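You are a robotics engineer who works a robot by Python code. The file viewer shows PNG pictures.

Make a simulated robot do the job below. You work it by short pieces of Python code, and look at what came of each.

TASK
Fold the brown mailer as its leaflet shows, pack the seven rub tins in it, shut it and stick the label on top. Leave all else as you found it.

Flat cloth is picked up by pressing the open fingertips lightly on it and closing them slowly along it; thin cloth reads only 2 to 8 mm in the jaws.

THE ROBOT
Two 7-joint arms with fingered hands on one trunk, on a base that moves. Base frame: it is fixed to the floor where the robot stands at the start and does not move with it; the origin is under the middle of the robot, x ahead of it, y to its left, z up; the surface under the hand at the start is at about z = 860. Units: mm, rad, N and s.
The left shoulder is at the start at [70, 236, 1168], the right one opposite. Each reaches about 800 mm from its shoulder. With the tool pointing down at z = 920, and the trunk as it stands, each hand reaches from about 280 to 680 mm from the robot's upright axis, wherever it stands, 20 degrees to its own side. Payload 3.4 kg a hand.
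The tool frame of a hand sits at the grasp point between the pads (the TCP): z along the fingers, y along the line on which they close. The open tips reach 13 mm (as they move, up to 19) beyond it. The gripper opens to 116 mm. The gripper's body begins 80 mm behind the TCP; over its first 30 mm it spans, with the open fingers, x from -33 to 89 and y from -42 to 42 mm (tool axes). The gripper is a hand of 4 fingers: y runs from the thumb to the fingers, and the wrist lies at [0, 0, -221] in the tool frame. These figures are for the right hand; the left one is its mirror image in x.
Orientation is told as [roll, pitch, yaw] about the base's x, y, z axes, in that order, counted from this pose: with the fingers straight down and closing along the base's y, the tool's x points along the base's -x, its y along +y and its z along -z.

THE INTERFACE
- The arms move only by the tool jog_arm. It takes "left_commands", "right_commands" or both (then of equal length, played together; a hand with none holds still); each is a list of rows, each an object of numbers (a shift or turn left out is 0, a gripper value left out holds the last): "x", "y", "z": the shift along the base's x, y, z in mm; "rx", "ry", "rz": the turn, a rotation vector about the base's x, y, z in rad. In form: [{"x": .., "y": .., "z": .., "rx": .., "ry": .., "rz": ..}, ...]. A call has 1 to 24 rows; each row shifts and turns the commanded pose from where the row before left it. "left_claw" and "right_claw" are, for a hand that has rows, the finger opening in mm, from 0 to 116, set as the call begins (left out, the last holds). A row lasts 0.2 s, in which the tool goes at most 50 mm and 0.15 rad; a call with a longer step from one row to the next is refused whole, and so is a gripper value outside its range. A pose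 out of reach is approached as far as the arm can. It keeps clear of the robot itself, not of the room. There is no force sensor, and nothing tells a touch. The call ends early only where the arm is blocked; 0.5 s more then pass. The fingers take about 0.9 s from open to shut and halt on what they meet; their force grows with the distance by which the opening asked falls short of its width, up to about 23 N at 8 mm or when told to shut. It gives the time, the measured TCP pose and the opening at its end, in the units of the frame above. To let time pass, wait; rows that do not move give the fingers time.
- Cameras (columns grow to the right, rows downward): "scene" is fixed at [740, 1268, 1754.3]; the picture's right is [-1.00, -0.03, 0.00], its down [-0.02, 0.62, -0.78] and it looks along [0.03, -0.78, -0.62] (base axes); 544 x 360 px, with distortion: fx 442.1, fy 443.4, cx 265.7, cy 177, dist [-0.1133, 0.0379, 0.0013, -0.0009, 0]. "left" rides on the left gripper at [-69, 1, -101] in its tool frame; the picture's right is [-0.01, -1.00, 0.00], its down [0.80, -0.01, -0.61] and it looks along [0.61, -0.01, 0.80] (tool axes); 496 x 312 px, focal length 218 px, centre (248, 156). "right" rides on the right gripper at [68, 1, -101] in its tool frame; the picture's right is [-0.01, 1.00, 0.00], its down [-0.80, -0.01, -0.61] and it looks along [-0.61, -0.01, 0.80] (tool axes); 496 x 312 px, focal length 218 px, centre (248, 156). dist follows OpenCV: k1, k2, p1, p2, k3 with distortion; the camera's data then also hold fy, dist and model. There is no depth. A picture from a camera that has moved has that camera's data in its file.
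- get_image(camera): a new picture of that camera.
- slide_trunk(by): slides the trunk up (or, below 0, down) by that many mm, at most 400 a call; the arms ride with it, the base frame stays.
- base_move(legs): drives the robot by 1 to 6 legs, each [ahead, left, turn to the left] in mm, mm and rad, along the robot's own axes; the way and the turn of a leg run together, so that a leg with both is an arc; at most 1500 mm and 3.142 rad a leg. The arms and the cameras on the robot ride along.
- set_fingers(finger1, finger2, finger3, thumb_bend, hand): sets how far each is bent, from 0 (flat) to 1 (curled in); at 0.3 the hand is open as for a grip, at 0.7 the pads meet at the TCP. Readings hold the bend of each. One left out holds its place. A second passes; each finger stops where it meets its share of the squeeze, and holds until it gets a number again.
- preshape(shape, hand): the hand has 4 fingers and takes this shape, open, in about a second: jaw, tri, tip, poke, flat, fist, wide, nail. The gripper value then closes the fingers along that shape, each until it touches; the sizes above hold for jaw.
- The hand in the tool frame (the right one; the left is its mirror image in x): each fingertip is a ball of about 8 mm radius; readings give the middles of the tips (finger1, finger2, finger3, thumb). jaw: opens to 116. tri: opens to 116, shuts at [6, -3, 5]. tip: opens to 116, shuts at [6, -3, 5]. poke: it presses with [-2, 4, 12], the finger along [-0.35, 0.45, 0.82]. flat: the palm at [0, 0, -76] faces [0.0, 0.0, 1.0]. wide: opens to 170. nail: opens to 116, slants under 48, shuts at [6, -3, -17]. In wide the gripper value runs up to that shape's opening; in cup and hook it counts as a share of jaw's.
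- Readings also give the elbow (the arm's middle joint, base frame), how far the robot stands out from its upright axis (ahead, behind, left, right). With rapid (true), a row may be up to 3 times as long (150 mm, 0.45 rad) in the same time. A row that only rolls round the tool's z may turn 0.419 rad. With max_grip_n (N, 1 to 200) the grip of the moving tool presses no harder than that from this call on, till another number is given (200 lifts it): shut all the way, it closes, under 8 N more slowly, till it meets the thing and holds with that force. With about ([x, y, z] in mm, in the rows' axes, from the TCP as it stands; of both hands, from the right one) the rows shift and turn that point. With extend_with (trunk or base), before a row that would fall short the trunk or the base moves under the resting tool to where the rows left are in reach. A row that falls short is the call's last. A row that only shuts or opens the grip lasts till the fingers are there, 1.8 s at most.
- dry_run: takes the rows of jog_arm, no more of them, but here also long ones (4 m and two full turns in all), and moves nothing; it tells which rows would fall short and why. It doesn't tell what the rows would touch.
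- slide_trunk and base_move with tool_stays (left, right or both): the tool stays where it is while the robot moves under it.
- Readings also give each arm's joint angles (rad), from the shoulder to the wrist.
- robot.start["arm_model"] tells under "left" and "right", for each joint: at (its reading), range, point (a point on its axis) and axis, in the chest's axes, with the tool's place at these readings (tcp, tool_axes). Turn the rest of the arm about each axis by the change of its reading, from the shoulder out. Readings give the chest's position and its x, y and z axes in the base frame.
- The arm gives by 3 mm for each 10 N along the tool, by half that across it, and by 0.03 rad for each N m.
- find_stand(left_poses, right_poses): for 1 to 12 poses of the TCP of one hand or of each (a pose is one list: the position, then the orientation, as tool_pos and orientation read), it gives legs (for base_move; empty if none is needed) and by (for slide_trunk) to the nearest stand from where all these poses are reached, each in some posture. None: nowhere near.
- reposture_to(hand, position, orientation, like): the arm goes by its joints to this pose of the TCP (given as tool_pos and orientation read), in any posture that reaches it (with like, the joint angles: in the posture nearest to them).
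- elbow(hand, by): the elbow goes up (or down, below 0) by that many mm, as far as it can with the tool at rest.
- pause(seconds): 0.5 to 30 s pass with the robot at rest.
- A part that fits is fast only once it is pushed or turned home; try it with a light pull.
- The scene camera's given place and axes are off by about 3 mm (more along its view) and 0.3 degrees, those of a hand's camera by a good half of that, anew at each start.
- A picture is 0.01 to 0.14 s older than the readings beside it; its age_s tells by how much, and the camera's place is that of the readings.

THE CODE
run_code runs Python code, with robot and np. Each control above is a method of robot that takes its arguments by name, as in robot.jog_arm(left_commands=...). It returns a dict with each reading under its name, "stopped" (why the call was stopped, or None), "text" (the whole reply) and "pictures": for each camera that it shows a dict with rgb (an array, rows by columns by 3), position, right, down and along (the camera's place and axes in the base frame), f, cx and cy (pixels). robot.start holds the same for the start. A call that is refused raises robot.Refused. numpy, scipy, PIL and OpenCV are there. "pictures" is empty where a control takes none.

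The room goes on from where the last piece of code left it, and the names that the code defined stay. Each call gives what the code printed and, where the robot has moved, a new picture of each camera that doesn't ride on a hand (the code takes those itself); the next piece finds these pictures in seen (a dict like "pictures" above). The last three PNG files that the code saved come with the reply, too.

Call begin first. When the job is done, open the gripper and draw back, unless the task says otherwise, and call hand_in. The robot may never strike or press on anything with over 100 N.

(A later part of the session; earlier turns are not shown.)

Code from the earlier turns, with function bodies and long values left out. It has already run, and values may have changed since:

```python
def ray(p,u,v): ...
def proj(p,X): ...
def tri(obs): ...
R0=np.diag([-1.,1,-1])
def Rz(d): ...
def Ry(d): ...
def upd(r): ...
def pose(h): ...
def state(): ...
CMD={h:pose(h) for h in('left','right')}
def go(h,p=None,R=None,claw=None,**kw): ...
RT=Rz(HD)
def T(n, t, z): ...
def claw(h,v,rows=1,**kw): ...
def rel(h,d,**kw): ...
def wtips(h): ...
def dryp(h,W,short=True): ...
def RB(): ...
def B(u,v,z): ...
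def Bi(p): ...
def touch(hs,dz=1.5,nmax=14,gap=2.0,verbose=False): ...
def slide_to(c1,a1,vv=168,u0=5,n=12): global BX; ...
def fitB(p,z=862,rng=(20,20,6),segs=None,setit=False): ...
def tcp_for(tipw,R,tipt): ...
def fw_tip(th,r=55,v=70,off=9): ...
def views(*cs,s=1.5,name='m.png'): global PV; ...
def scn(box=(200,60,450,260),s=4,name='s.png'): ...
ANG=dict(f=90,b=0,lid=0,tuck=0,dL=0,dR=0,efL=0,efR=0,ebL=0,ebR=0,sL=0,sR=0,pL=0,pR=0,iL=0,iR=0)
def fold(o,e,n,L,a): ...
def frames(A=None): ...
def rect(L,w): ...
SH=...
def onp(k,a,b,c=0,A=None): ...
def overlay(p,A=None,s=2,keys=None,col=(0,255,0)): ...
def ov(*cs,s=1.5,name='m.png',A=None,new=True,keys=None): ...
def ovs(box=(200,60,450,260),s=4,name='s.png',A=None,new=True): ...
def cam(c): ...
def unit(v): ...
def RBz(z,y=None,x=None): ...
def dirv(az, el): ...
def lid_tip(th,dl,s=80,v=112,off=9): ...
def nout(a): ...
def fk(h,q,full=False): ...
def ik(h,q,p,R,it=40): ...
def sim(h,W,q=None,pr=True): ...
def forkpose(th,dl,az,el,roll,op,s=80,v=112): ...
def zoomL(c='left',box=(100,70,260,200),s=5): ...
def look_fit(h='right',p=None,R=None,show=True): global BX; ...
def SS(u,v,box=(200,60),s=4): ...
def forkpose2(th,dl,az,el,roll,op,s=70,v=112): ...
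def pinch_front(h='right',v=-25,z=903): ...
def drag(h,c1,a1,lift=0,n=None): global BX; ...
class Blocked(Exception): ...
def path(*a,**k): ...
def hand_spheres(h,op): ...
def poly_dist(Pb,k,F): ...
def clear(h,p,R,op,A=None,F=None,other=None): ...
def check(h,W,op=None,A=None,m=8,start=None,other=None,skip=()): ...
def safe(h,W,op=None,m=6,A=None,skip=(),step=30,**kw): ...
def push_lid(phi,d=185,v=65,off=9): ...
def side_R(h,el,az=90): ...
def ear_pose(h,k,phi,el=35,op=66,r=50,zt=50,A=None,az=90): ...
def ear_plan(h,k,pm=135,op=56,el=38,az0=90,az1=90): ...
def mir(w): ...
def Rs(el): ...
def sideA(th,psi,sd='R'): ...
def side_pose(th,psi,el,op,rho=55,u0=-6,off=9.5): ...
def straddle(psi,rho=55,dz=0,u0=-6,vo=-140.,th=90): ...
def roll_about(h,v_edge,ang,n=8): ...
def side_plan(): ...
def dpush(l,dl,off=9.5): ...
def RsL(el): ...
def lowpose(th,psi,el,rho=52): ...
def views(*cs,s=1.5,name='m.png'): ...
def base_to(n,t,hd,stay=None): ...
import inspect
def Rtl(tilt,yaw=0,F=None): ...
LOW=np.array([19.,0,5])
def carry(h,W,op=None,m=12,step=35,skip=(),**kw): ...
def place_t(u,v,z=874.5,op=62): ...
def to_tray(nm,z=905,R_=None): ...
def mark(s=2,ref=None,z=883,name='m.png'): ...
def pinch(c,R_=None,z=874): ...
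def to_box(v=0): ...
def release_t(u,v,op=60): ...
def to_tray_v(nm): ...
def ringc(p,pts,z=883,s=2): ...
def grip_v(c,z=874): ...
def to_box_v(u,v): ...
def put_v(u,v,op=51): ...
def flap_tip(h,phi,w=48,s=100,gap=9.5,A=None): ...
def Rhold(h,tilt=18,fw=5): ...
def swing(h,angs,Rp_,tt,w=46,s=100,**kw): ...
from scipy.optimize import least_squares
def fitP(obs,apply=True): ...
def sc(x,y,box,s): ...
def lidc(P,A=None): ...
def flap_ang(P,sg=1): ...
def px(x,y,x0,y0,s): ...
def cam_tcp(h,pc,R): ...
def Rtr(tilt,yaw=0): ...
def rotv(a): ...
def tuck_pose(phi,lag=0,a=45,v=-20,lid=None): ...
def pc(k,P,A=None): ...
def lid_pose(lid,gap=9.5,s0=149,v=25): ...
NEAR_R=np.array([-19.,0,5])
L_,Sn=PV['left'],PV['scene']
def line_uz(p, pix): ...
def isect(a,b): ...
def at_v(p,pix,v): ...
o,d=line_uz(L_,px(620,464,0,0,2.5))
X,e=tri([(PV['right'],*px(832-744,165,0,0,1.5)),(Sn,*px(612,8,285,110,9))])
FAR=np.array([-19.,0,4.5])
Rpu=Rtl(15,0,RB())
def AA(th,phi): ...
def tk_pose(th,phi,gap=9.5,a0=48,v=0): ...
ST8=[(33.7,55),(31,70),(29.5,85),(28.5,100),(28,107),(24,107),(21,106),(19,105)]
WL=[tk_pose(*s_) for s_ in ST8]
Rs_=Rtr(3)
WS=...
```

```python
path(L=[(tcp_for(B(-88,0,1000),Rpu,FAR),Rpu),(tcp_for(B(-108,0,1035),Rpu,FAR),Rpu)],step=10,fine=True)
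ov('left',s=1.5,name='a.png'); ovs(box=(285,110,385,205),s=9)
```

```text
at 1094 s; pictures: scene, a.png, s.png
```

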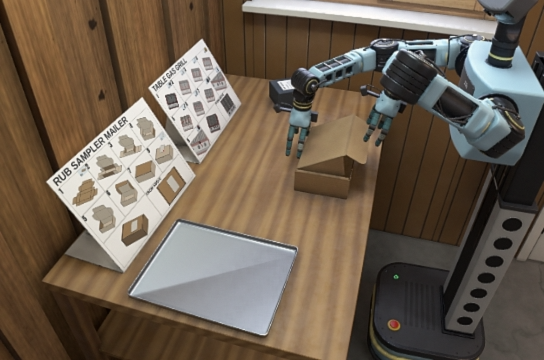

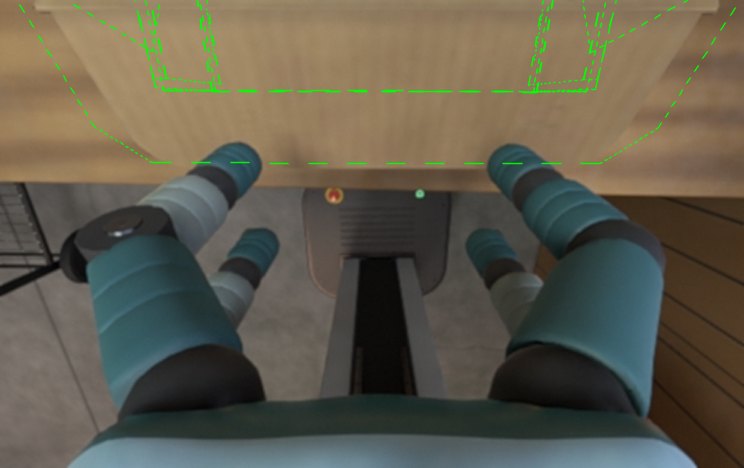

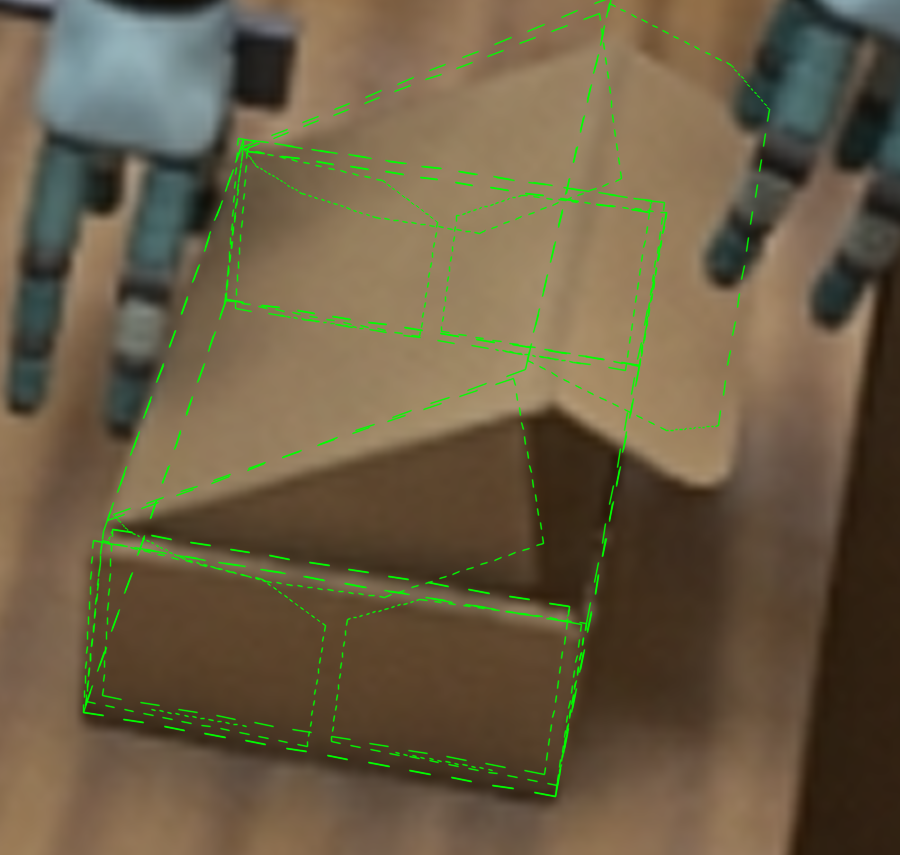

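```python
ANG['lid']=60
def tk(th,phi,a,gap=9.5): return (tcp_for(onp('tuck',a,0,-gap,AA(th,phi)),Rpu,FAR),Rpu)
def est(box=(285,110,385,205),s=9): pass
ov('left',s=1.5,name='a.png',new=False)
path(L=[tk(28,55,58,20),tk(28,55,58)],step=10,fine=True)
path(L=[tk(21,60,57),tk(16,67,56),tk(15,72,55)],step=7,fine=True)
print([Bi(w).round(1) for w in wtips('left')])
ov('left',s=1.5,A=AA(15,72)); ovs(box=(285,110,385,205),s=9,A=AA(15,72))
```

```text
[array([-109.9,   48.6,  937.9]), array([-146.8,   48.3,  929.3]), array([-147.2,  -46.3,  928. ]), array([-111.3,  -47.3,  937.7])]
at 1100 s; pictures: scene, a.png, m.png, s.png
```

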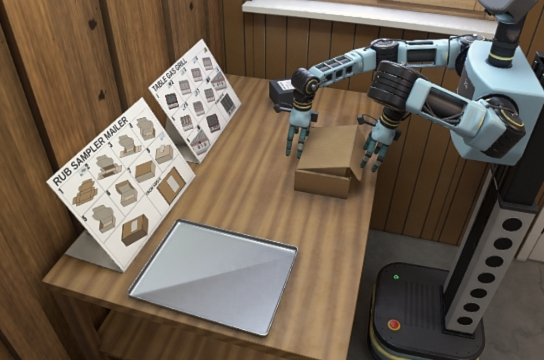

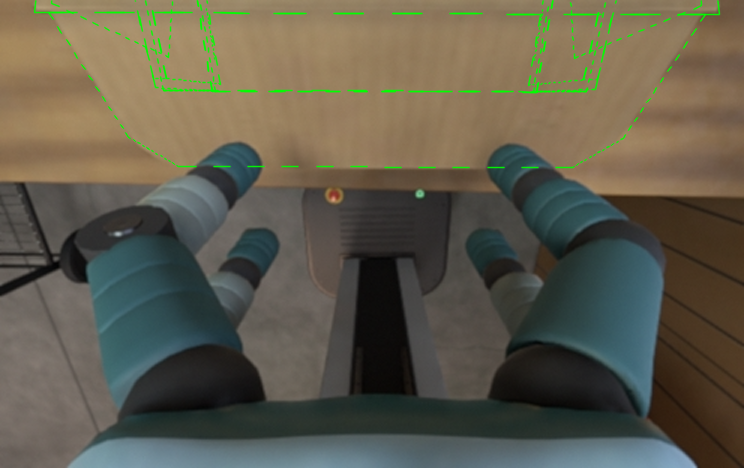

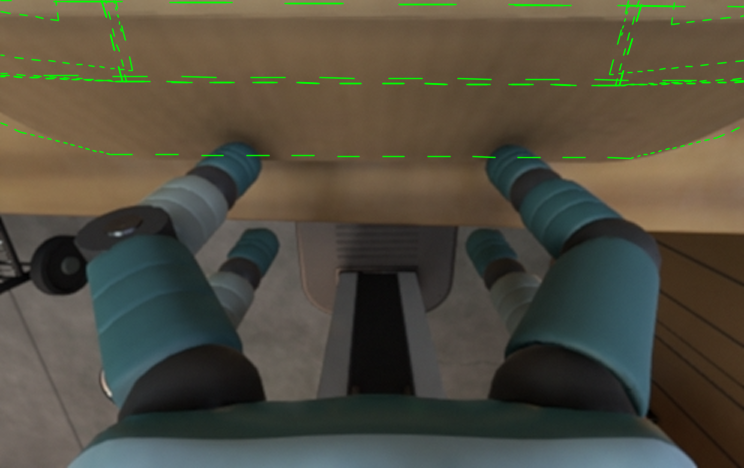

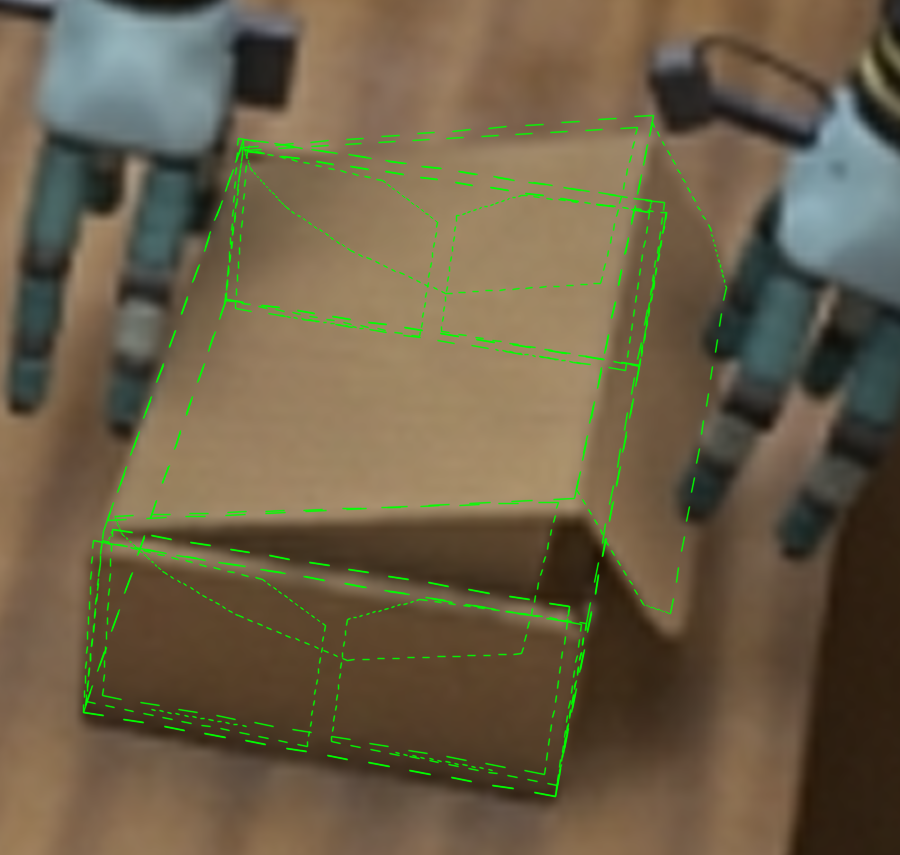

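```python
path(L=[tk(17,80,51),tk(21,86,50),tk(25,91,49)],step=6,fine=True)
print([Bi(w).round(1) for w in wtips('left')])
ov('left',s=1.5,A=AA(25,91)); ovs(box=(285,110,385,205),s=9,A=AA(25,91))
```

```text
[array([-90.2,  49.3, 964. ]), array([-126.4,   48.6,  954.9]), array([-127. ,  -46. ,  953.8]), array([-91.2, -47.9, 962.9])]
at 1103 s; pictures: scene, m.png, s.png
```

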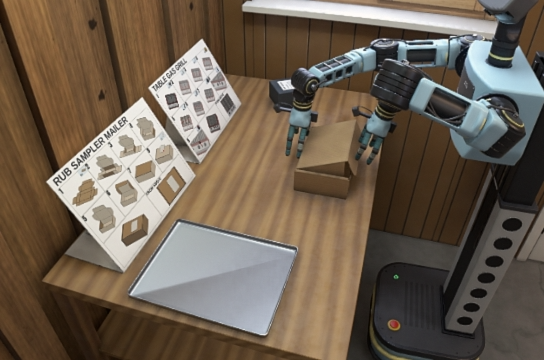

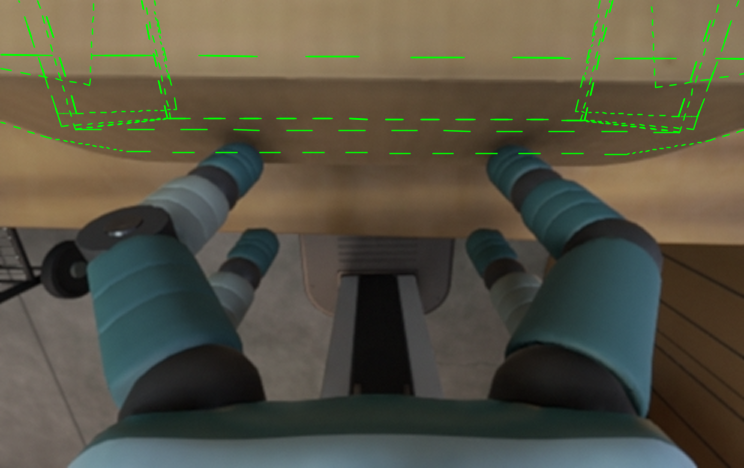

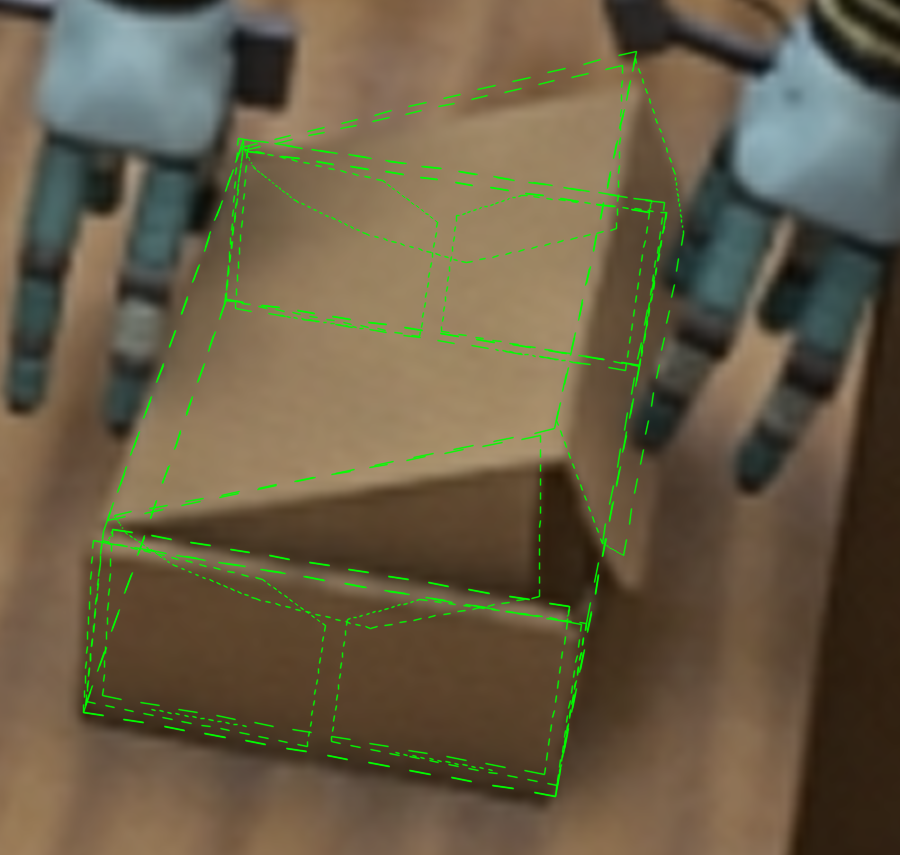

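```python
def fit_state(cre_y,edge_y,s=1.5):
    p=PV['left']
    def res(x):
        A=AA(*x); a=np.ravel(proj(p,onp('lid',158,0,-1.5,A)))[1]; b=np.ravel(proj(p,onp('tuck',67,0,-1.5,A)))[1]
        return [a-((cre_y+.5)/s-.5),b-((edge_y+.5)/s-.5)]
    o=least_squares(res,[22,88]); A=AA(*o.x)
    print('th,phi',o.x.round(1),'edge',Bi(onp('tuck',67,0,0,A)).round(1),'tips',pc('tuck',wtips('left')[0],A).round(1))
fit_state(78,165)
path(L=[tk(24,89.5,38),tk(27,94,37),tk(29.5,98,37)],step=6,fine=True)
print([Bi(w).round(1) for w in wtips('left')])
ov('left',s=1.5,A=AA(29.5,98)); ovs(box=(285,110,385,205),s=9,A=AA(29.5,98))
```

```text
th,phi [21.4 86.3] edge [-96.2  -0.  934.9] tips [38.1 49.3 -6.9]
[array([-80. ,  47.7, 985.2]), array([-116.4,   47.5,  975.7]), array([-116.9,  -47.1,  974.1]), array([-81.5, -48.7, 984.8])]
at 1105 s; pictures: scene, m.png, s.png
```

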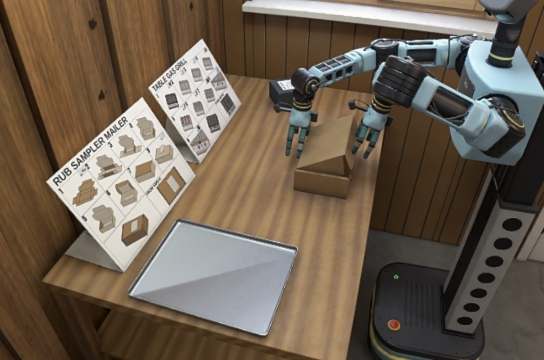

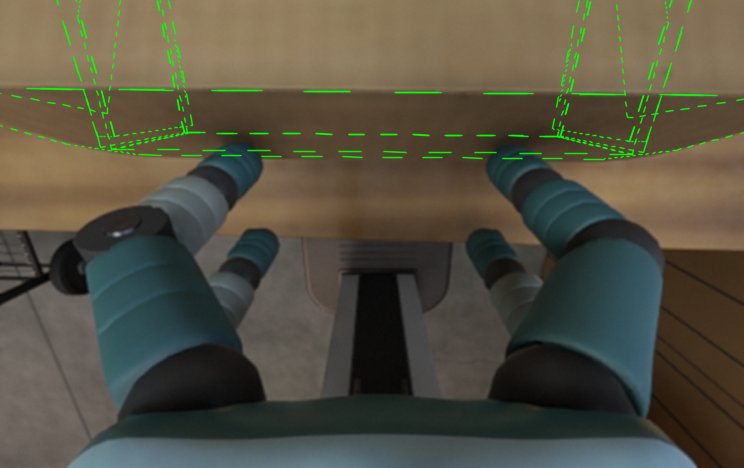

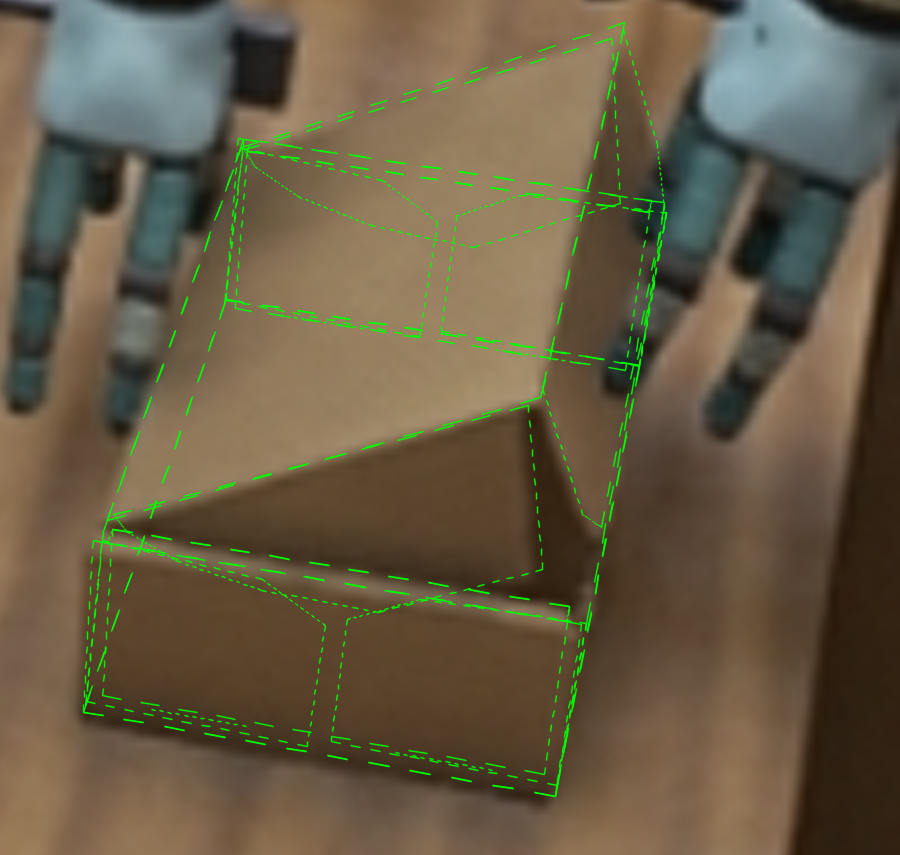

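```python
fit_state(89,159)
path(L=[tk(29,103,36,8.5),tk(27,107,35.5,8.5)],step=4,fine=True)
print([Bi(w).round(1) for w in wtips('left')])
ov('left',s=2.5,A=AA(27,107)); ovs(box=(285,110,385,205),s=9,A=AA(27,107))
```

```text
th,phi [29.3 98.4] edge [-82.4   0.  952.8] tips [35.9 47.7 -9.3]
[array([-75.5,  48.1, 976.5]), array([-111.8,   47.7,  968.2]), array([-112. ,  -46.9,  966.4]), array([-76.1, -48.6, 975.5])]
at 1107 s; pictures: scene, m.png, s.png
```

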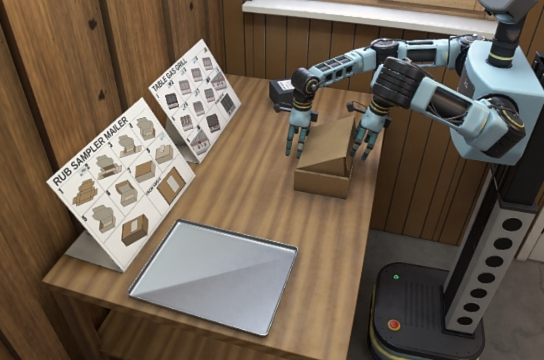

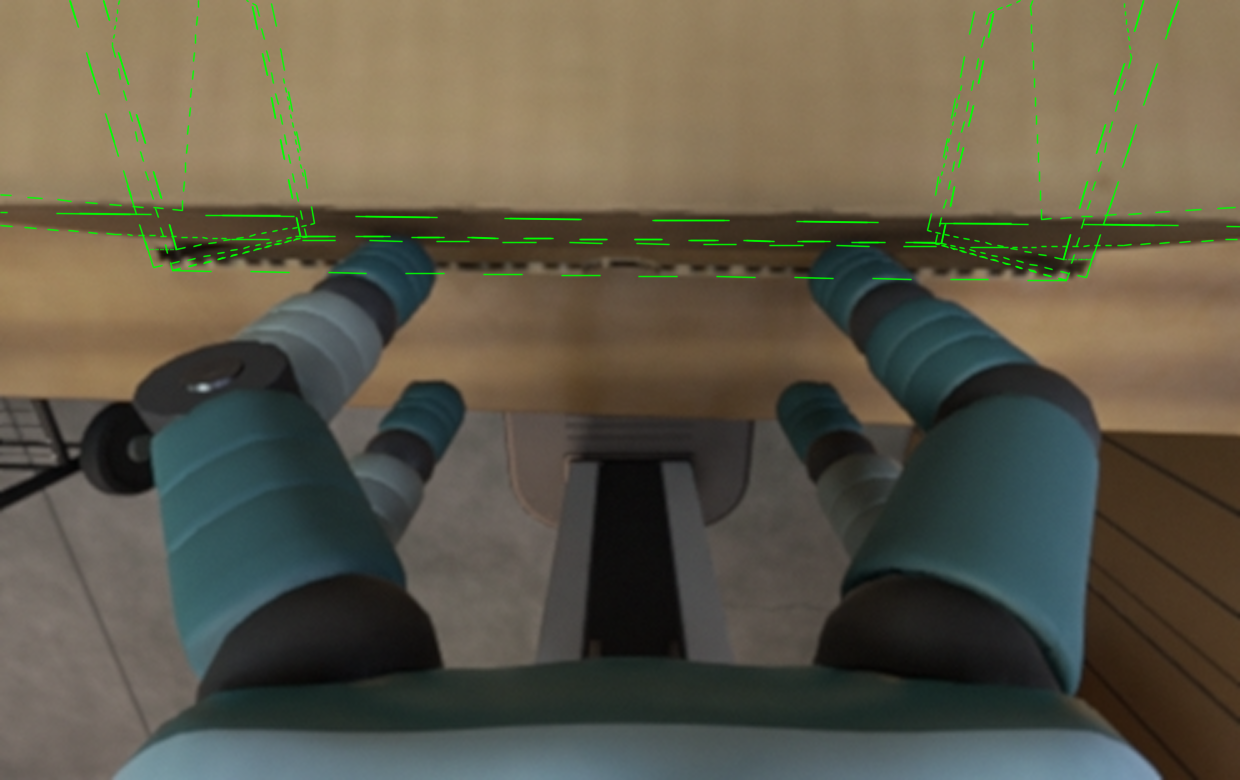

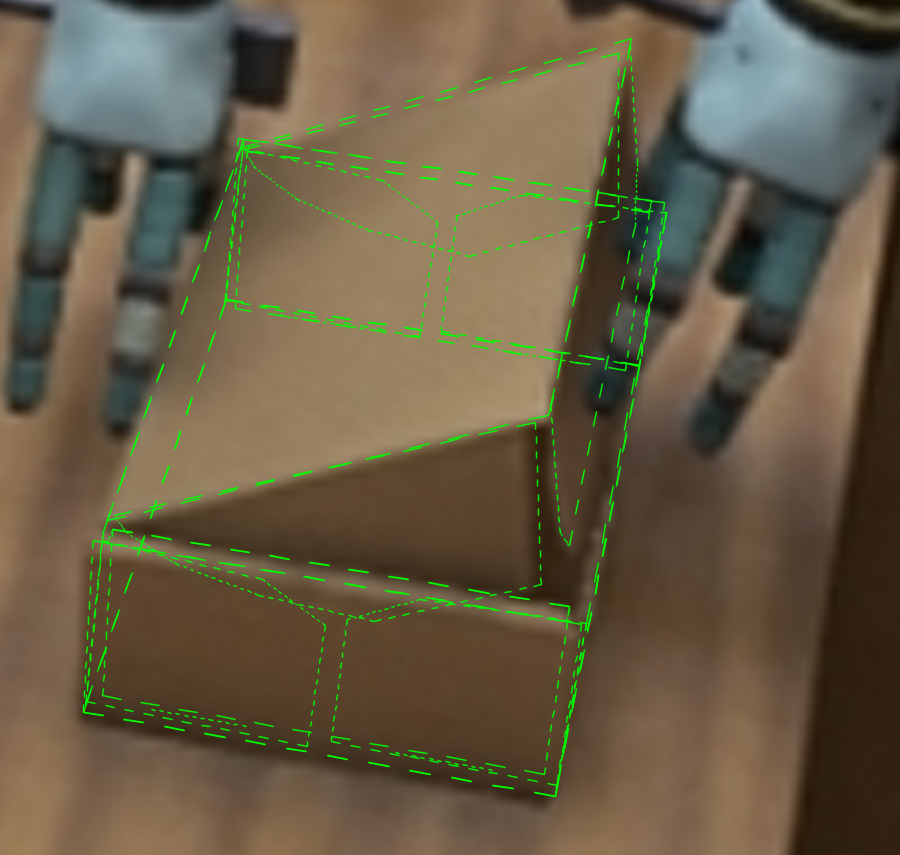

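```python
path(L=[tk(24,107.5,35,8.5),tk(21,107,34.5,8.5),tk(18.5,106,34,8.5)],step=4,free=False)
print([Bi(w).round(1) for w in wtips('left')],pose('left')[0]-CMD['left'][0])
views('left',s=2.5); ovs(box=(285,110,385,205),s=9,A=AA(18.5,106))
```

```text
[array([-81. ,  48.2, 954.9]), array([-117.4,   47.8,  945.7]), array([-117.3,  -46.8,  944. ]), array([-81.4, -48.3, 953.1])] [-0.5  0.  -0.2]
at 1108 s; pictures: scene, m.png, s.png
```

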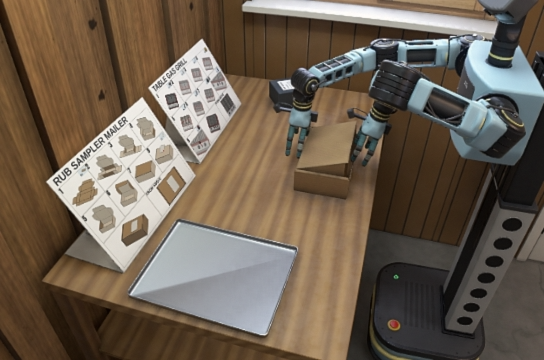

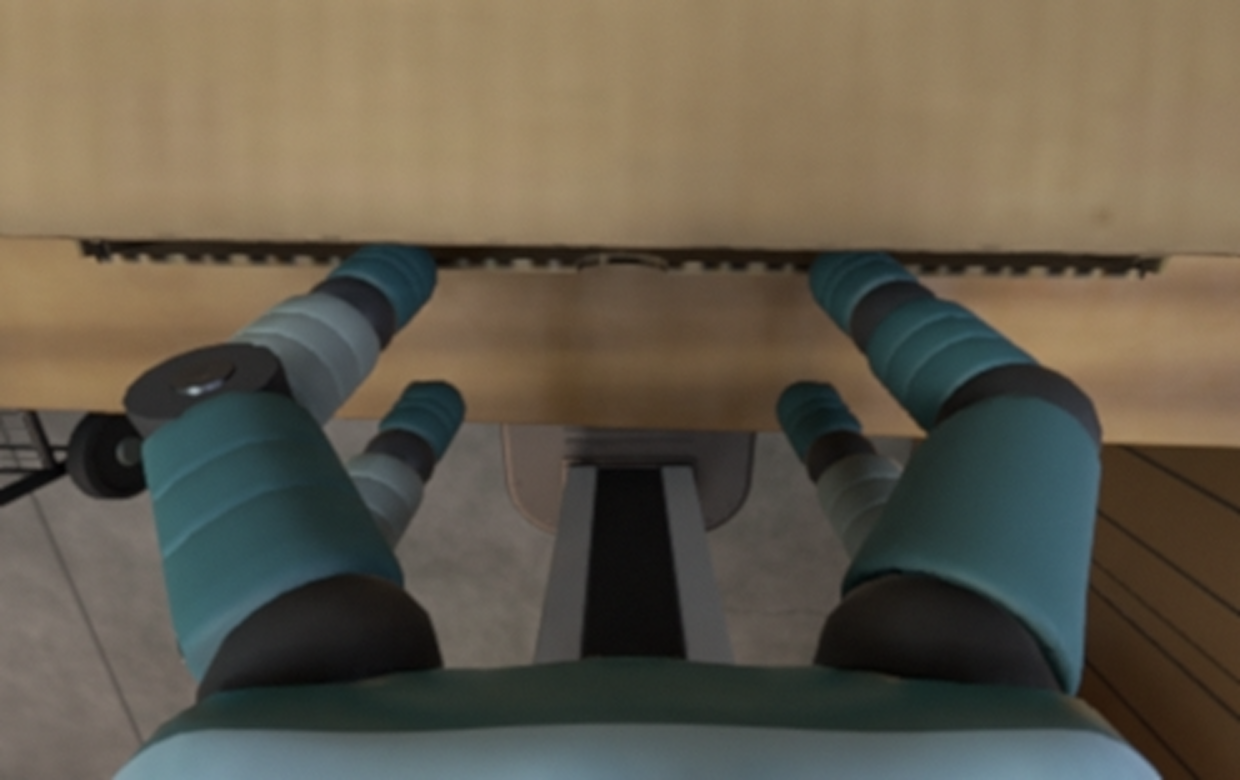

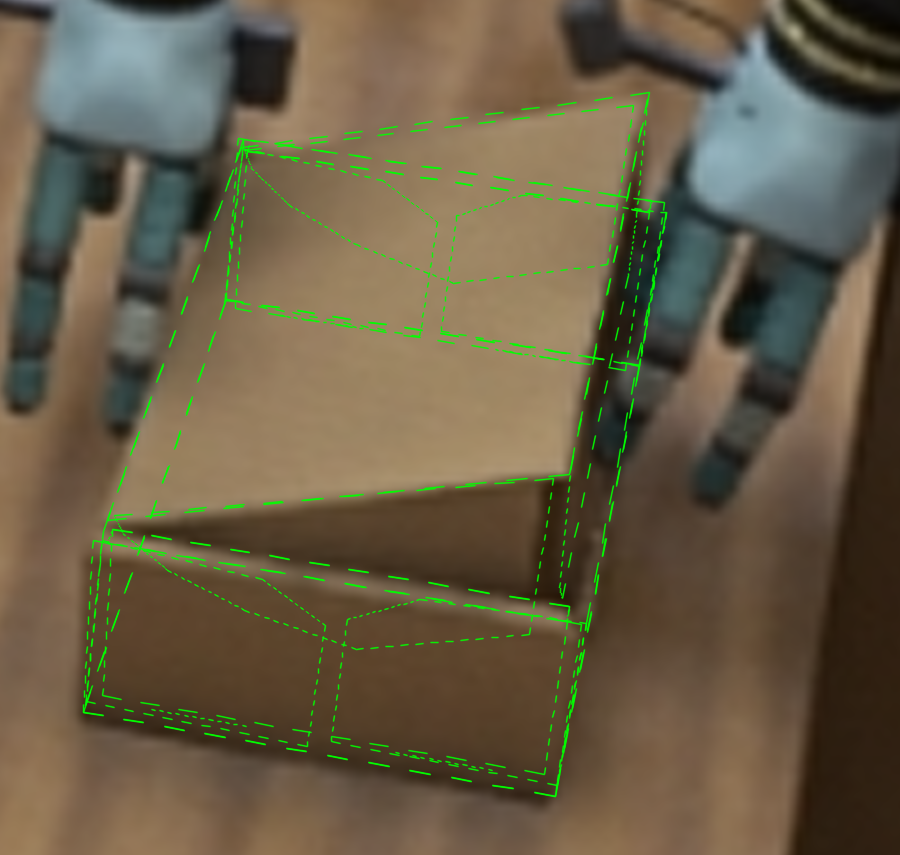

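```python
path(L=[tk(17,105,33.5,8.5)],step=3,free=False)
p0=CMD['left'][0]
path(L=[(p0+RB()@np.array([-14,0,0]),None),(p0+RB()@np.array([-22,0,10]),None),(p0+RB()@np.array([-22,0,60]),None)],step=5,free=False)
views('left',s=2); ovs(box=(285,110,385,205),s=9,A=AA(17,101))
```

```text
at 1113 s; pictures: scene, m.png, s.png
```

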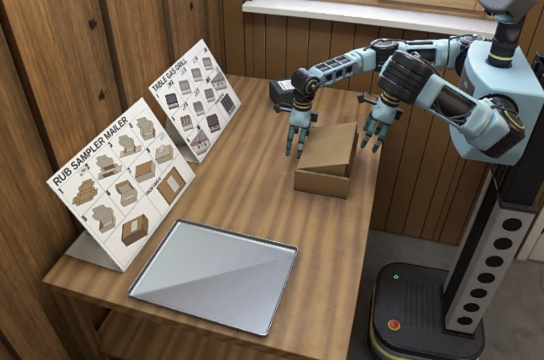

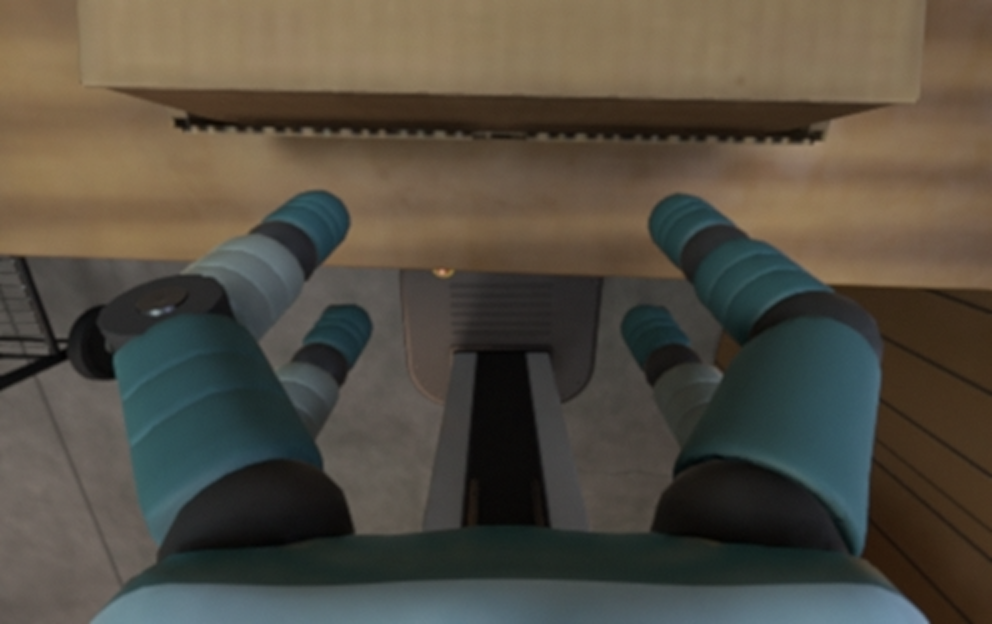

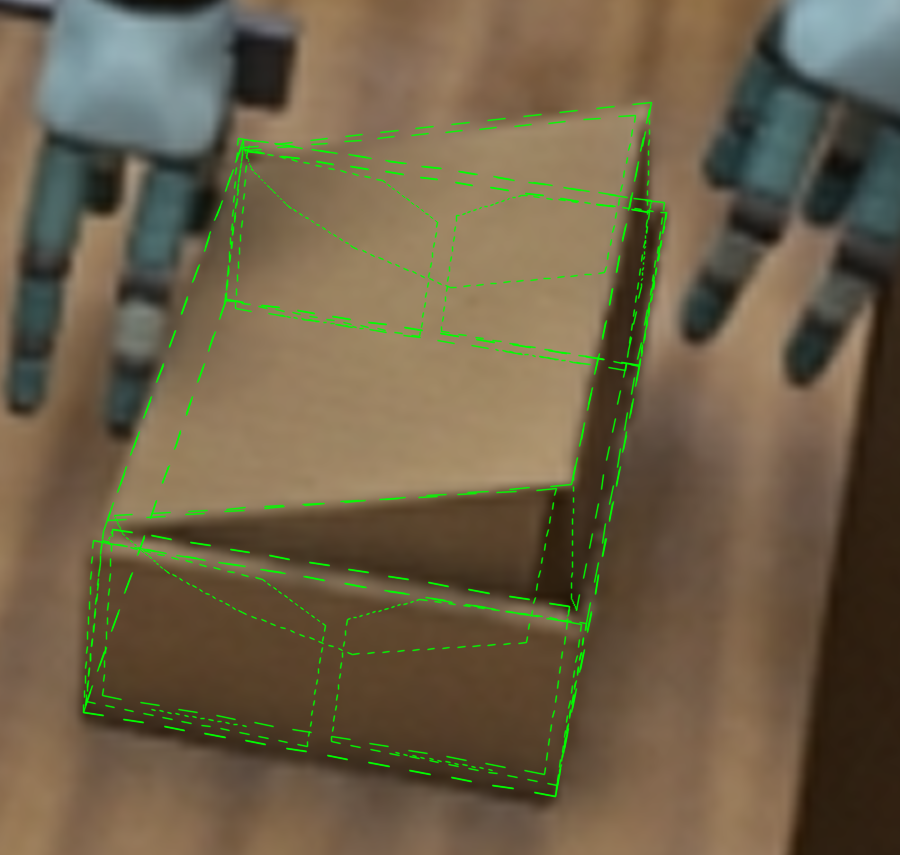

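```python
ANG.update(AA(17,101))
path(Rr=[(tcp_for(B(104,-30,924),Rs_,NEAR_R),Rs_),(tcp_for(B(106,-30,985),Rs_,NEAR_R),Rs_),(tcp_for(B(100,-230,1030),Rs_,NEAR_R),Rs_)],step=20)
claw('left',116,rows=2)
Rpr=Rtl(20,0,RB())
def lp(th,gap=9.5,s=140): return (tcp_for(onp('lid',s,0,-gap,AA(th,95)),Rpr,LOW),Rpr)
carry('left',[(tcp_for(B(-100,0,1015),Rpr,LOW),Rpr),lp(17,25)],op=116,m=6,fine=True)
for ths in [(17,12,8),(5,3),(1.5,0)]:
    path(L=[lp(t) for t in ths],step=4,free=False)
    print(ths[-1],(pose('left')[0]-CMD['left'][0]).round(1),[Bi(w).round(1) for w in wtips('left')[1:3]])
    if (pose('left')[0]-CMD['left'][0])[2]>5: break
views('left',s=2); ovs(box=(285,110,385,205),s=9,A=AA(0,90))
```

```text
8 [-0.7 -0.5  2.2] [array([-59.4,  65.1, 968.5]), array([-59.2, -67. , 969.9])]
3 [-1.7 -1.8  1.3] [array([-61.7,  63.9, 957.3]), array([-62.1, -68.4, 956.9])]
0 [-0.6 -0.8  0.4] [array([-61.7,  65. , 949. ]), array([-61.8, -67.3, 948.6])]
at 1126 s; pictures: scene, m.png, s.png
```

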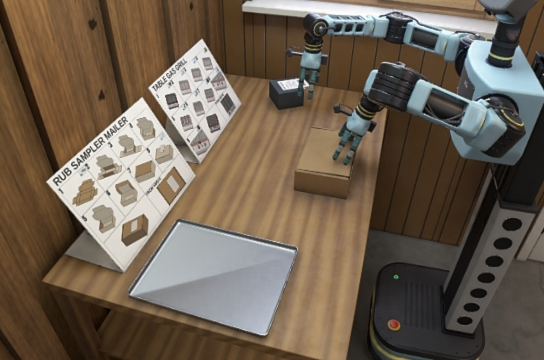

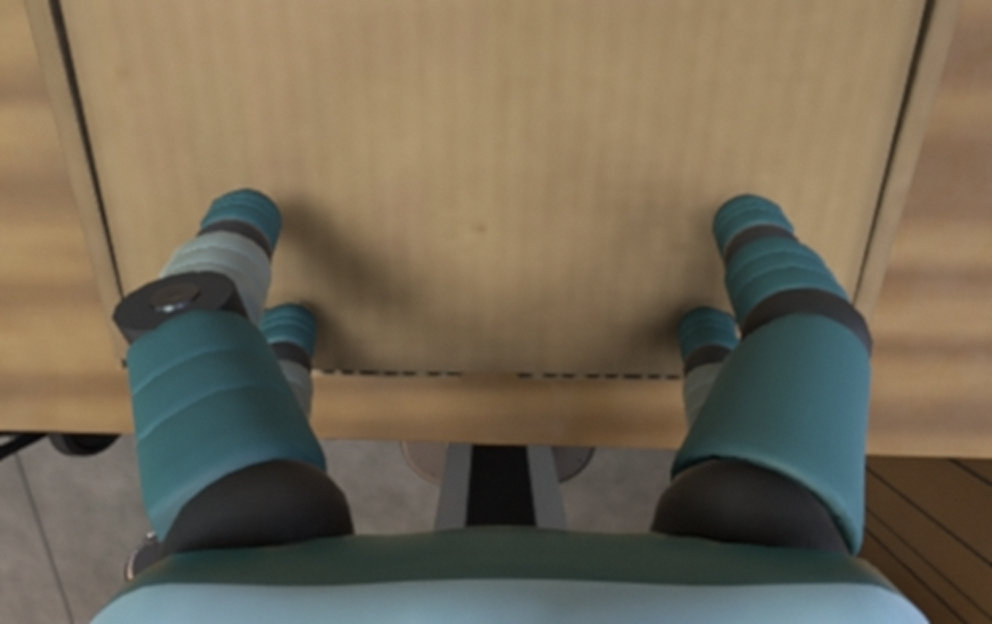

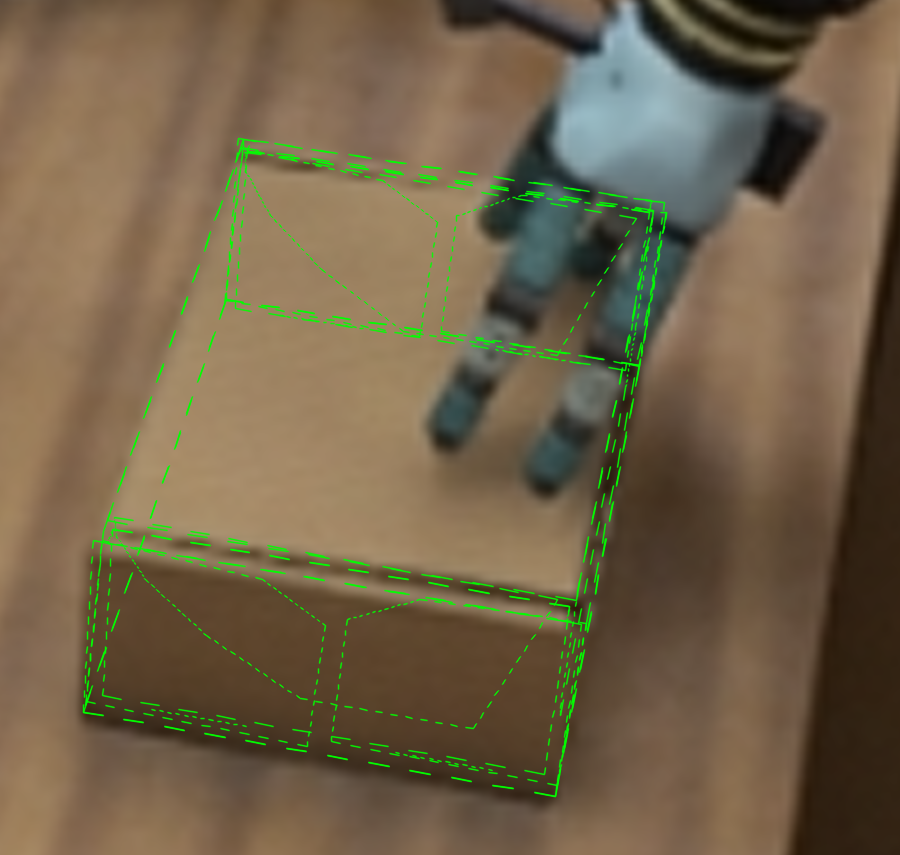

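```python
for th in [-0.8,-1.6]:
    path(L=[lp(th)],step=4,free=False)
    print(th,(pose('left')[0]-CMD['left'][0]).round(1),[Bi(w).round(1) for w in wtips('left')[1:3]])
scn(box=(285,110,385,205),s=9,name='a.png')
rel('left',[0,0,8],step=3); rel('left',[0,0,50],step=15)
upd(robot.pause(seconds=3))
views('left',s=2); scn(box=(285,110,385,205),s=9)
```

```text
-0.8 [ 0.5 -2.   1.4] [array([-60.6,  64.5, 946.8]), array([-59.5, -69.8, 946.8])]
-1.6 [-0.4 -2.1  0.6] [array([-61.4,  64.3, 944. ]), array([-60.4, -68.6, 945.2])]
at 1133 s; pictures: scene, a.png, m.png, s.png
```

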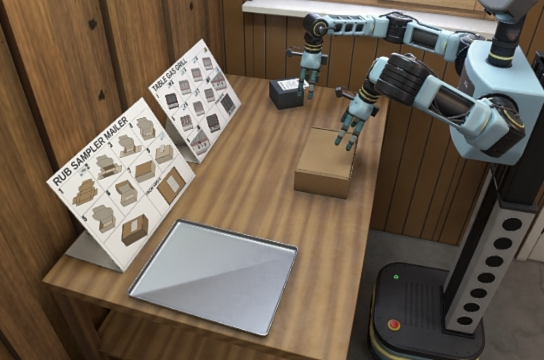

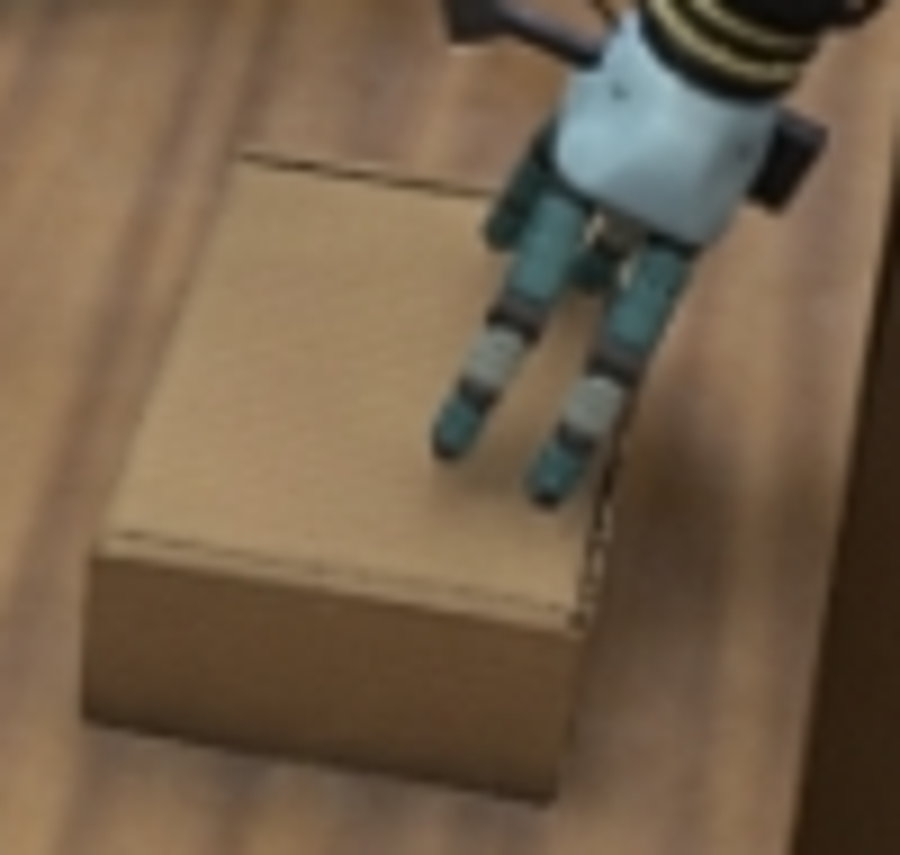

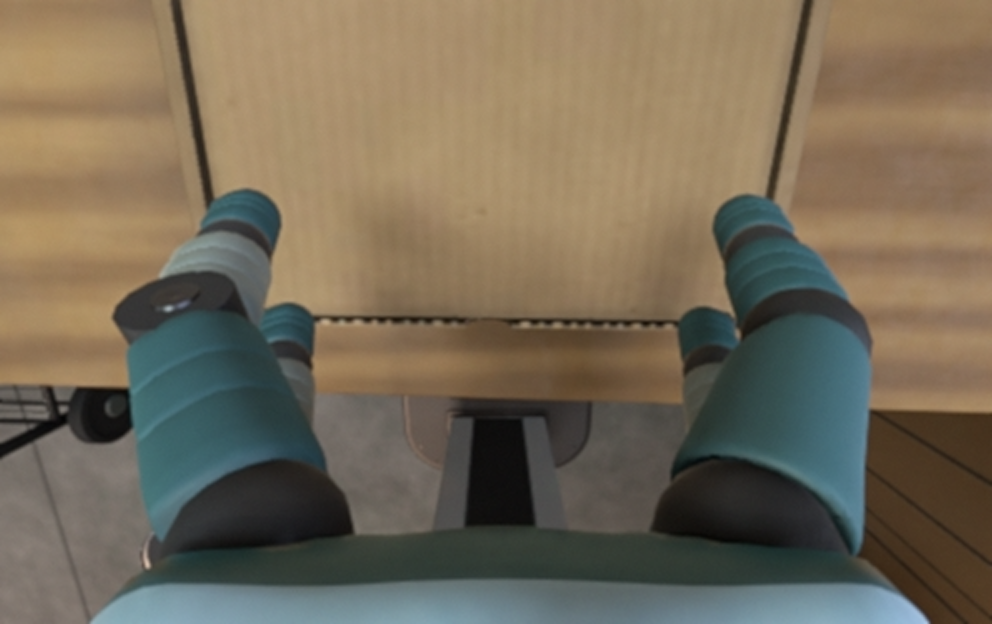

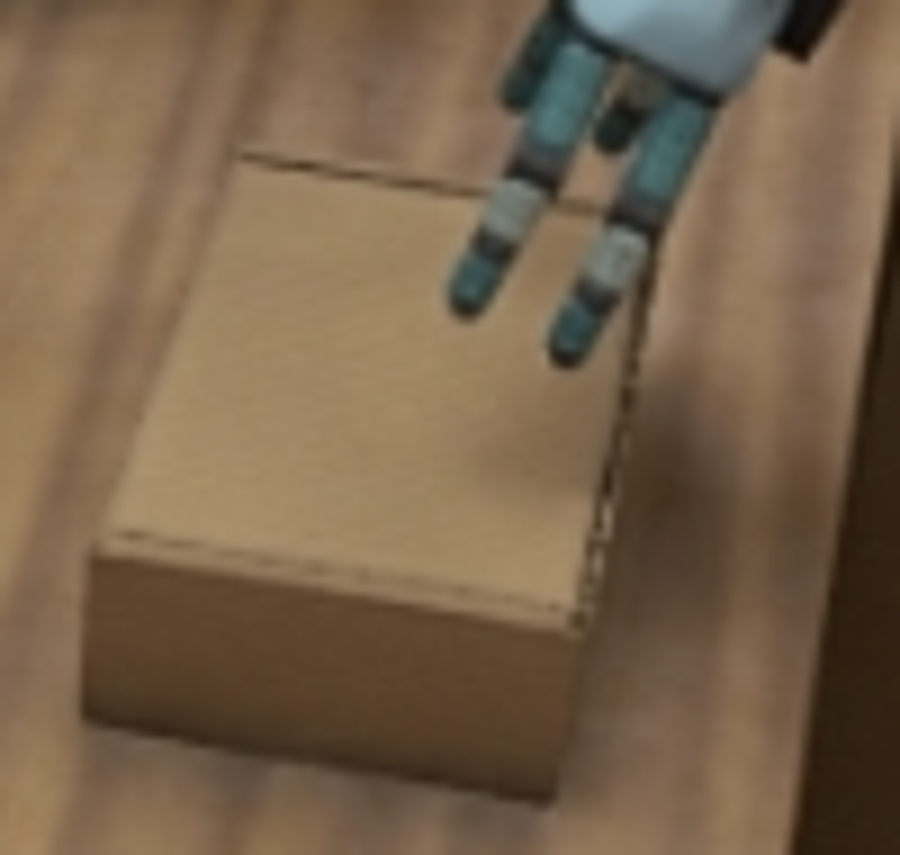

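```python
ANG.update(b=90,lid=90.5,tuck=90,dL=92,dR=96)
carry('left',[(B(-60,150,1080),Rtl(30,0,RB()))],op=116,m=10)
Rr40=RT@Rz(-25)@Ry(-38)@Rz(180)@R0
W=[(cam_tcp('right',T(640,-385,1150),Rr40),Rr40)]
sim('right',W); print(dryp('right',W)); print(T(640,-385,0), W[0][0])
carry('right',W,op=116,m=10,fine=True)
views('right',s=2.5); state()
```

```text
[1.48, 0.97, -1.49, 1.47, -2.18, 1.2, -0.53] err 0.000 elb [-217. -457. 1203.] wr [  61. -332. 1203.]
every row is in reach
[ 651.3 -307.4    0. ] [ 658.7 -311.8 1028.5]
left [ 550.3  268.2 1079.7] [  0.1 -29.9 -13.9] open 114.8 q [2.37, 0.94, -2.13, 2.44, -1.72, 1.23, -0.11] elb [405.8, 595.4, 1338.9]
right [ 659.1 -312.2 1027.9] [ -0.2  37.9 142.8] open 115.8 q [1.5, 0.98, -1.5, 1.48, -2.17, 1.19, -0.53] elb [249.0, -287.2, 1208.5]
t 1138.0 base [107.3, 203.1, -0.221] chest [108.6, 204.2, 1216.9]
at 1138 s; pictures: scene, m.png
```

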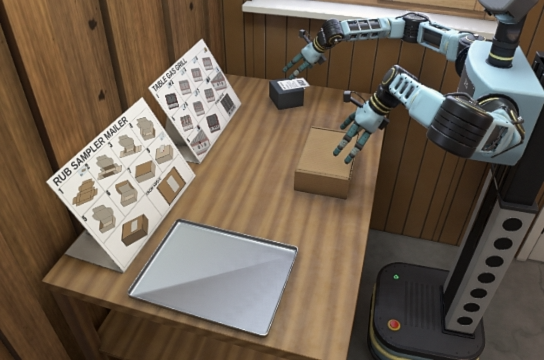

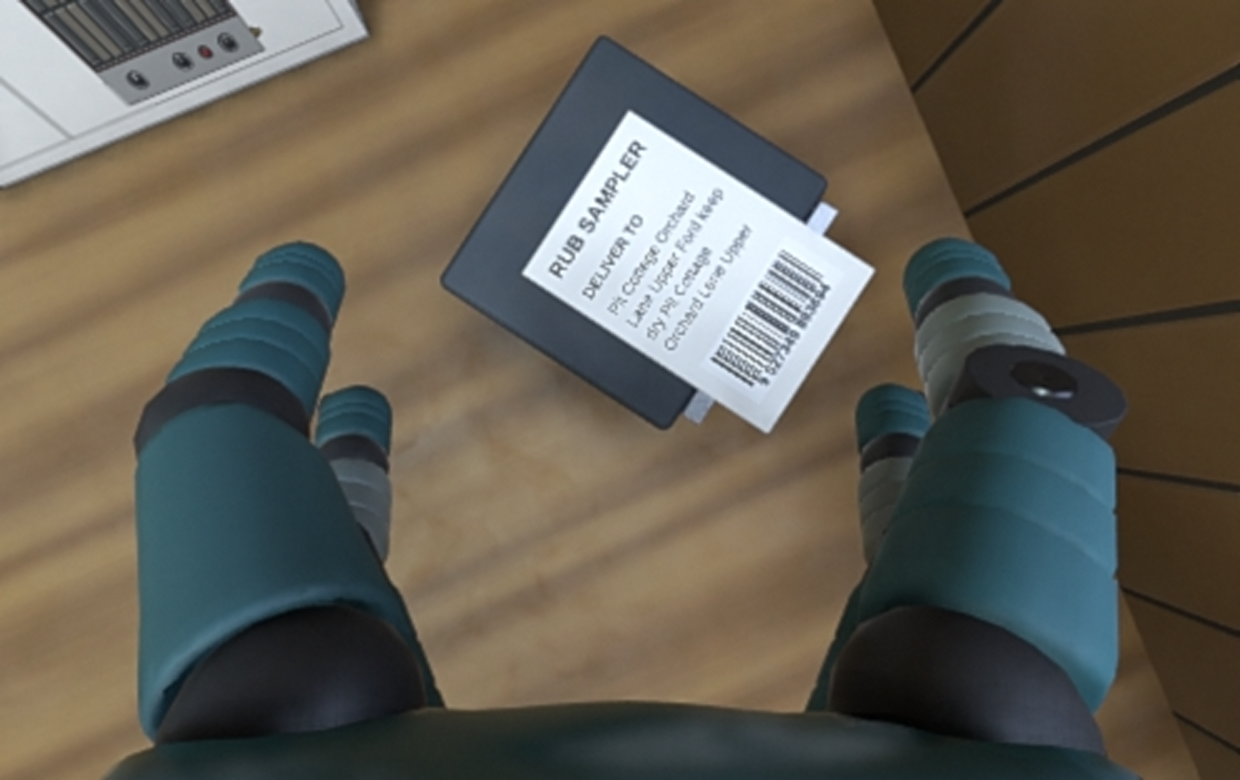

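```python
V1=PV['right']
Rr2=RT@Rz(-5)@Ry(-62)@Rz(180)@R0
W=[(cam_tcp('right',T(545,-400,1080),Rr2),Rr2)]
sim('right',W); print(W[0][0], W[0][0]-221*Rr2[:,2])
carry('right',W,op=116,m=10,fine=True)
views('right',s=2.5); V2=PV['right']; state()
```

```text
[0.62, 1.3, -0.92, 1.83, -2.86, 0.59, -0.36] err 0.007 elb [-327. -508. 1150.] wr [ -55. -392. 1077.]
[ 610.2 -317.7  972.5] [ 424.1 -259.1 1076.3]
left [ 550.2  268.  1079.7] [  0.1 -29.9 -13.9] open 114.8 q [2.38, 0.94, -2.14, 2.44, -1.72, 1.22, -0.11] elb [405.7, 588.0, 1337.3]
right [ 611.8 -317.4  973.2] [  0.6  61.8 163.3] open 115.3 q [0.11, 0.96, -0.18, 1.84, -2.73, 0.72, -0.93] elb [119.4, -268.4, 1058.2]
t 1142.1 base [107.2, 203.1, -0.221] chest [107.4, 203.3, 1216.9]
at 1142 s; pictures: scene, m.png
```

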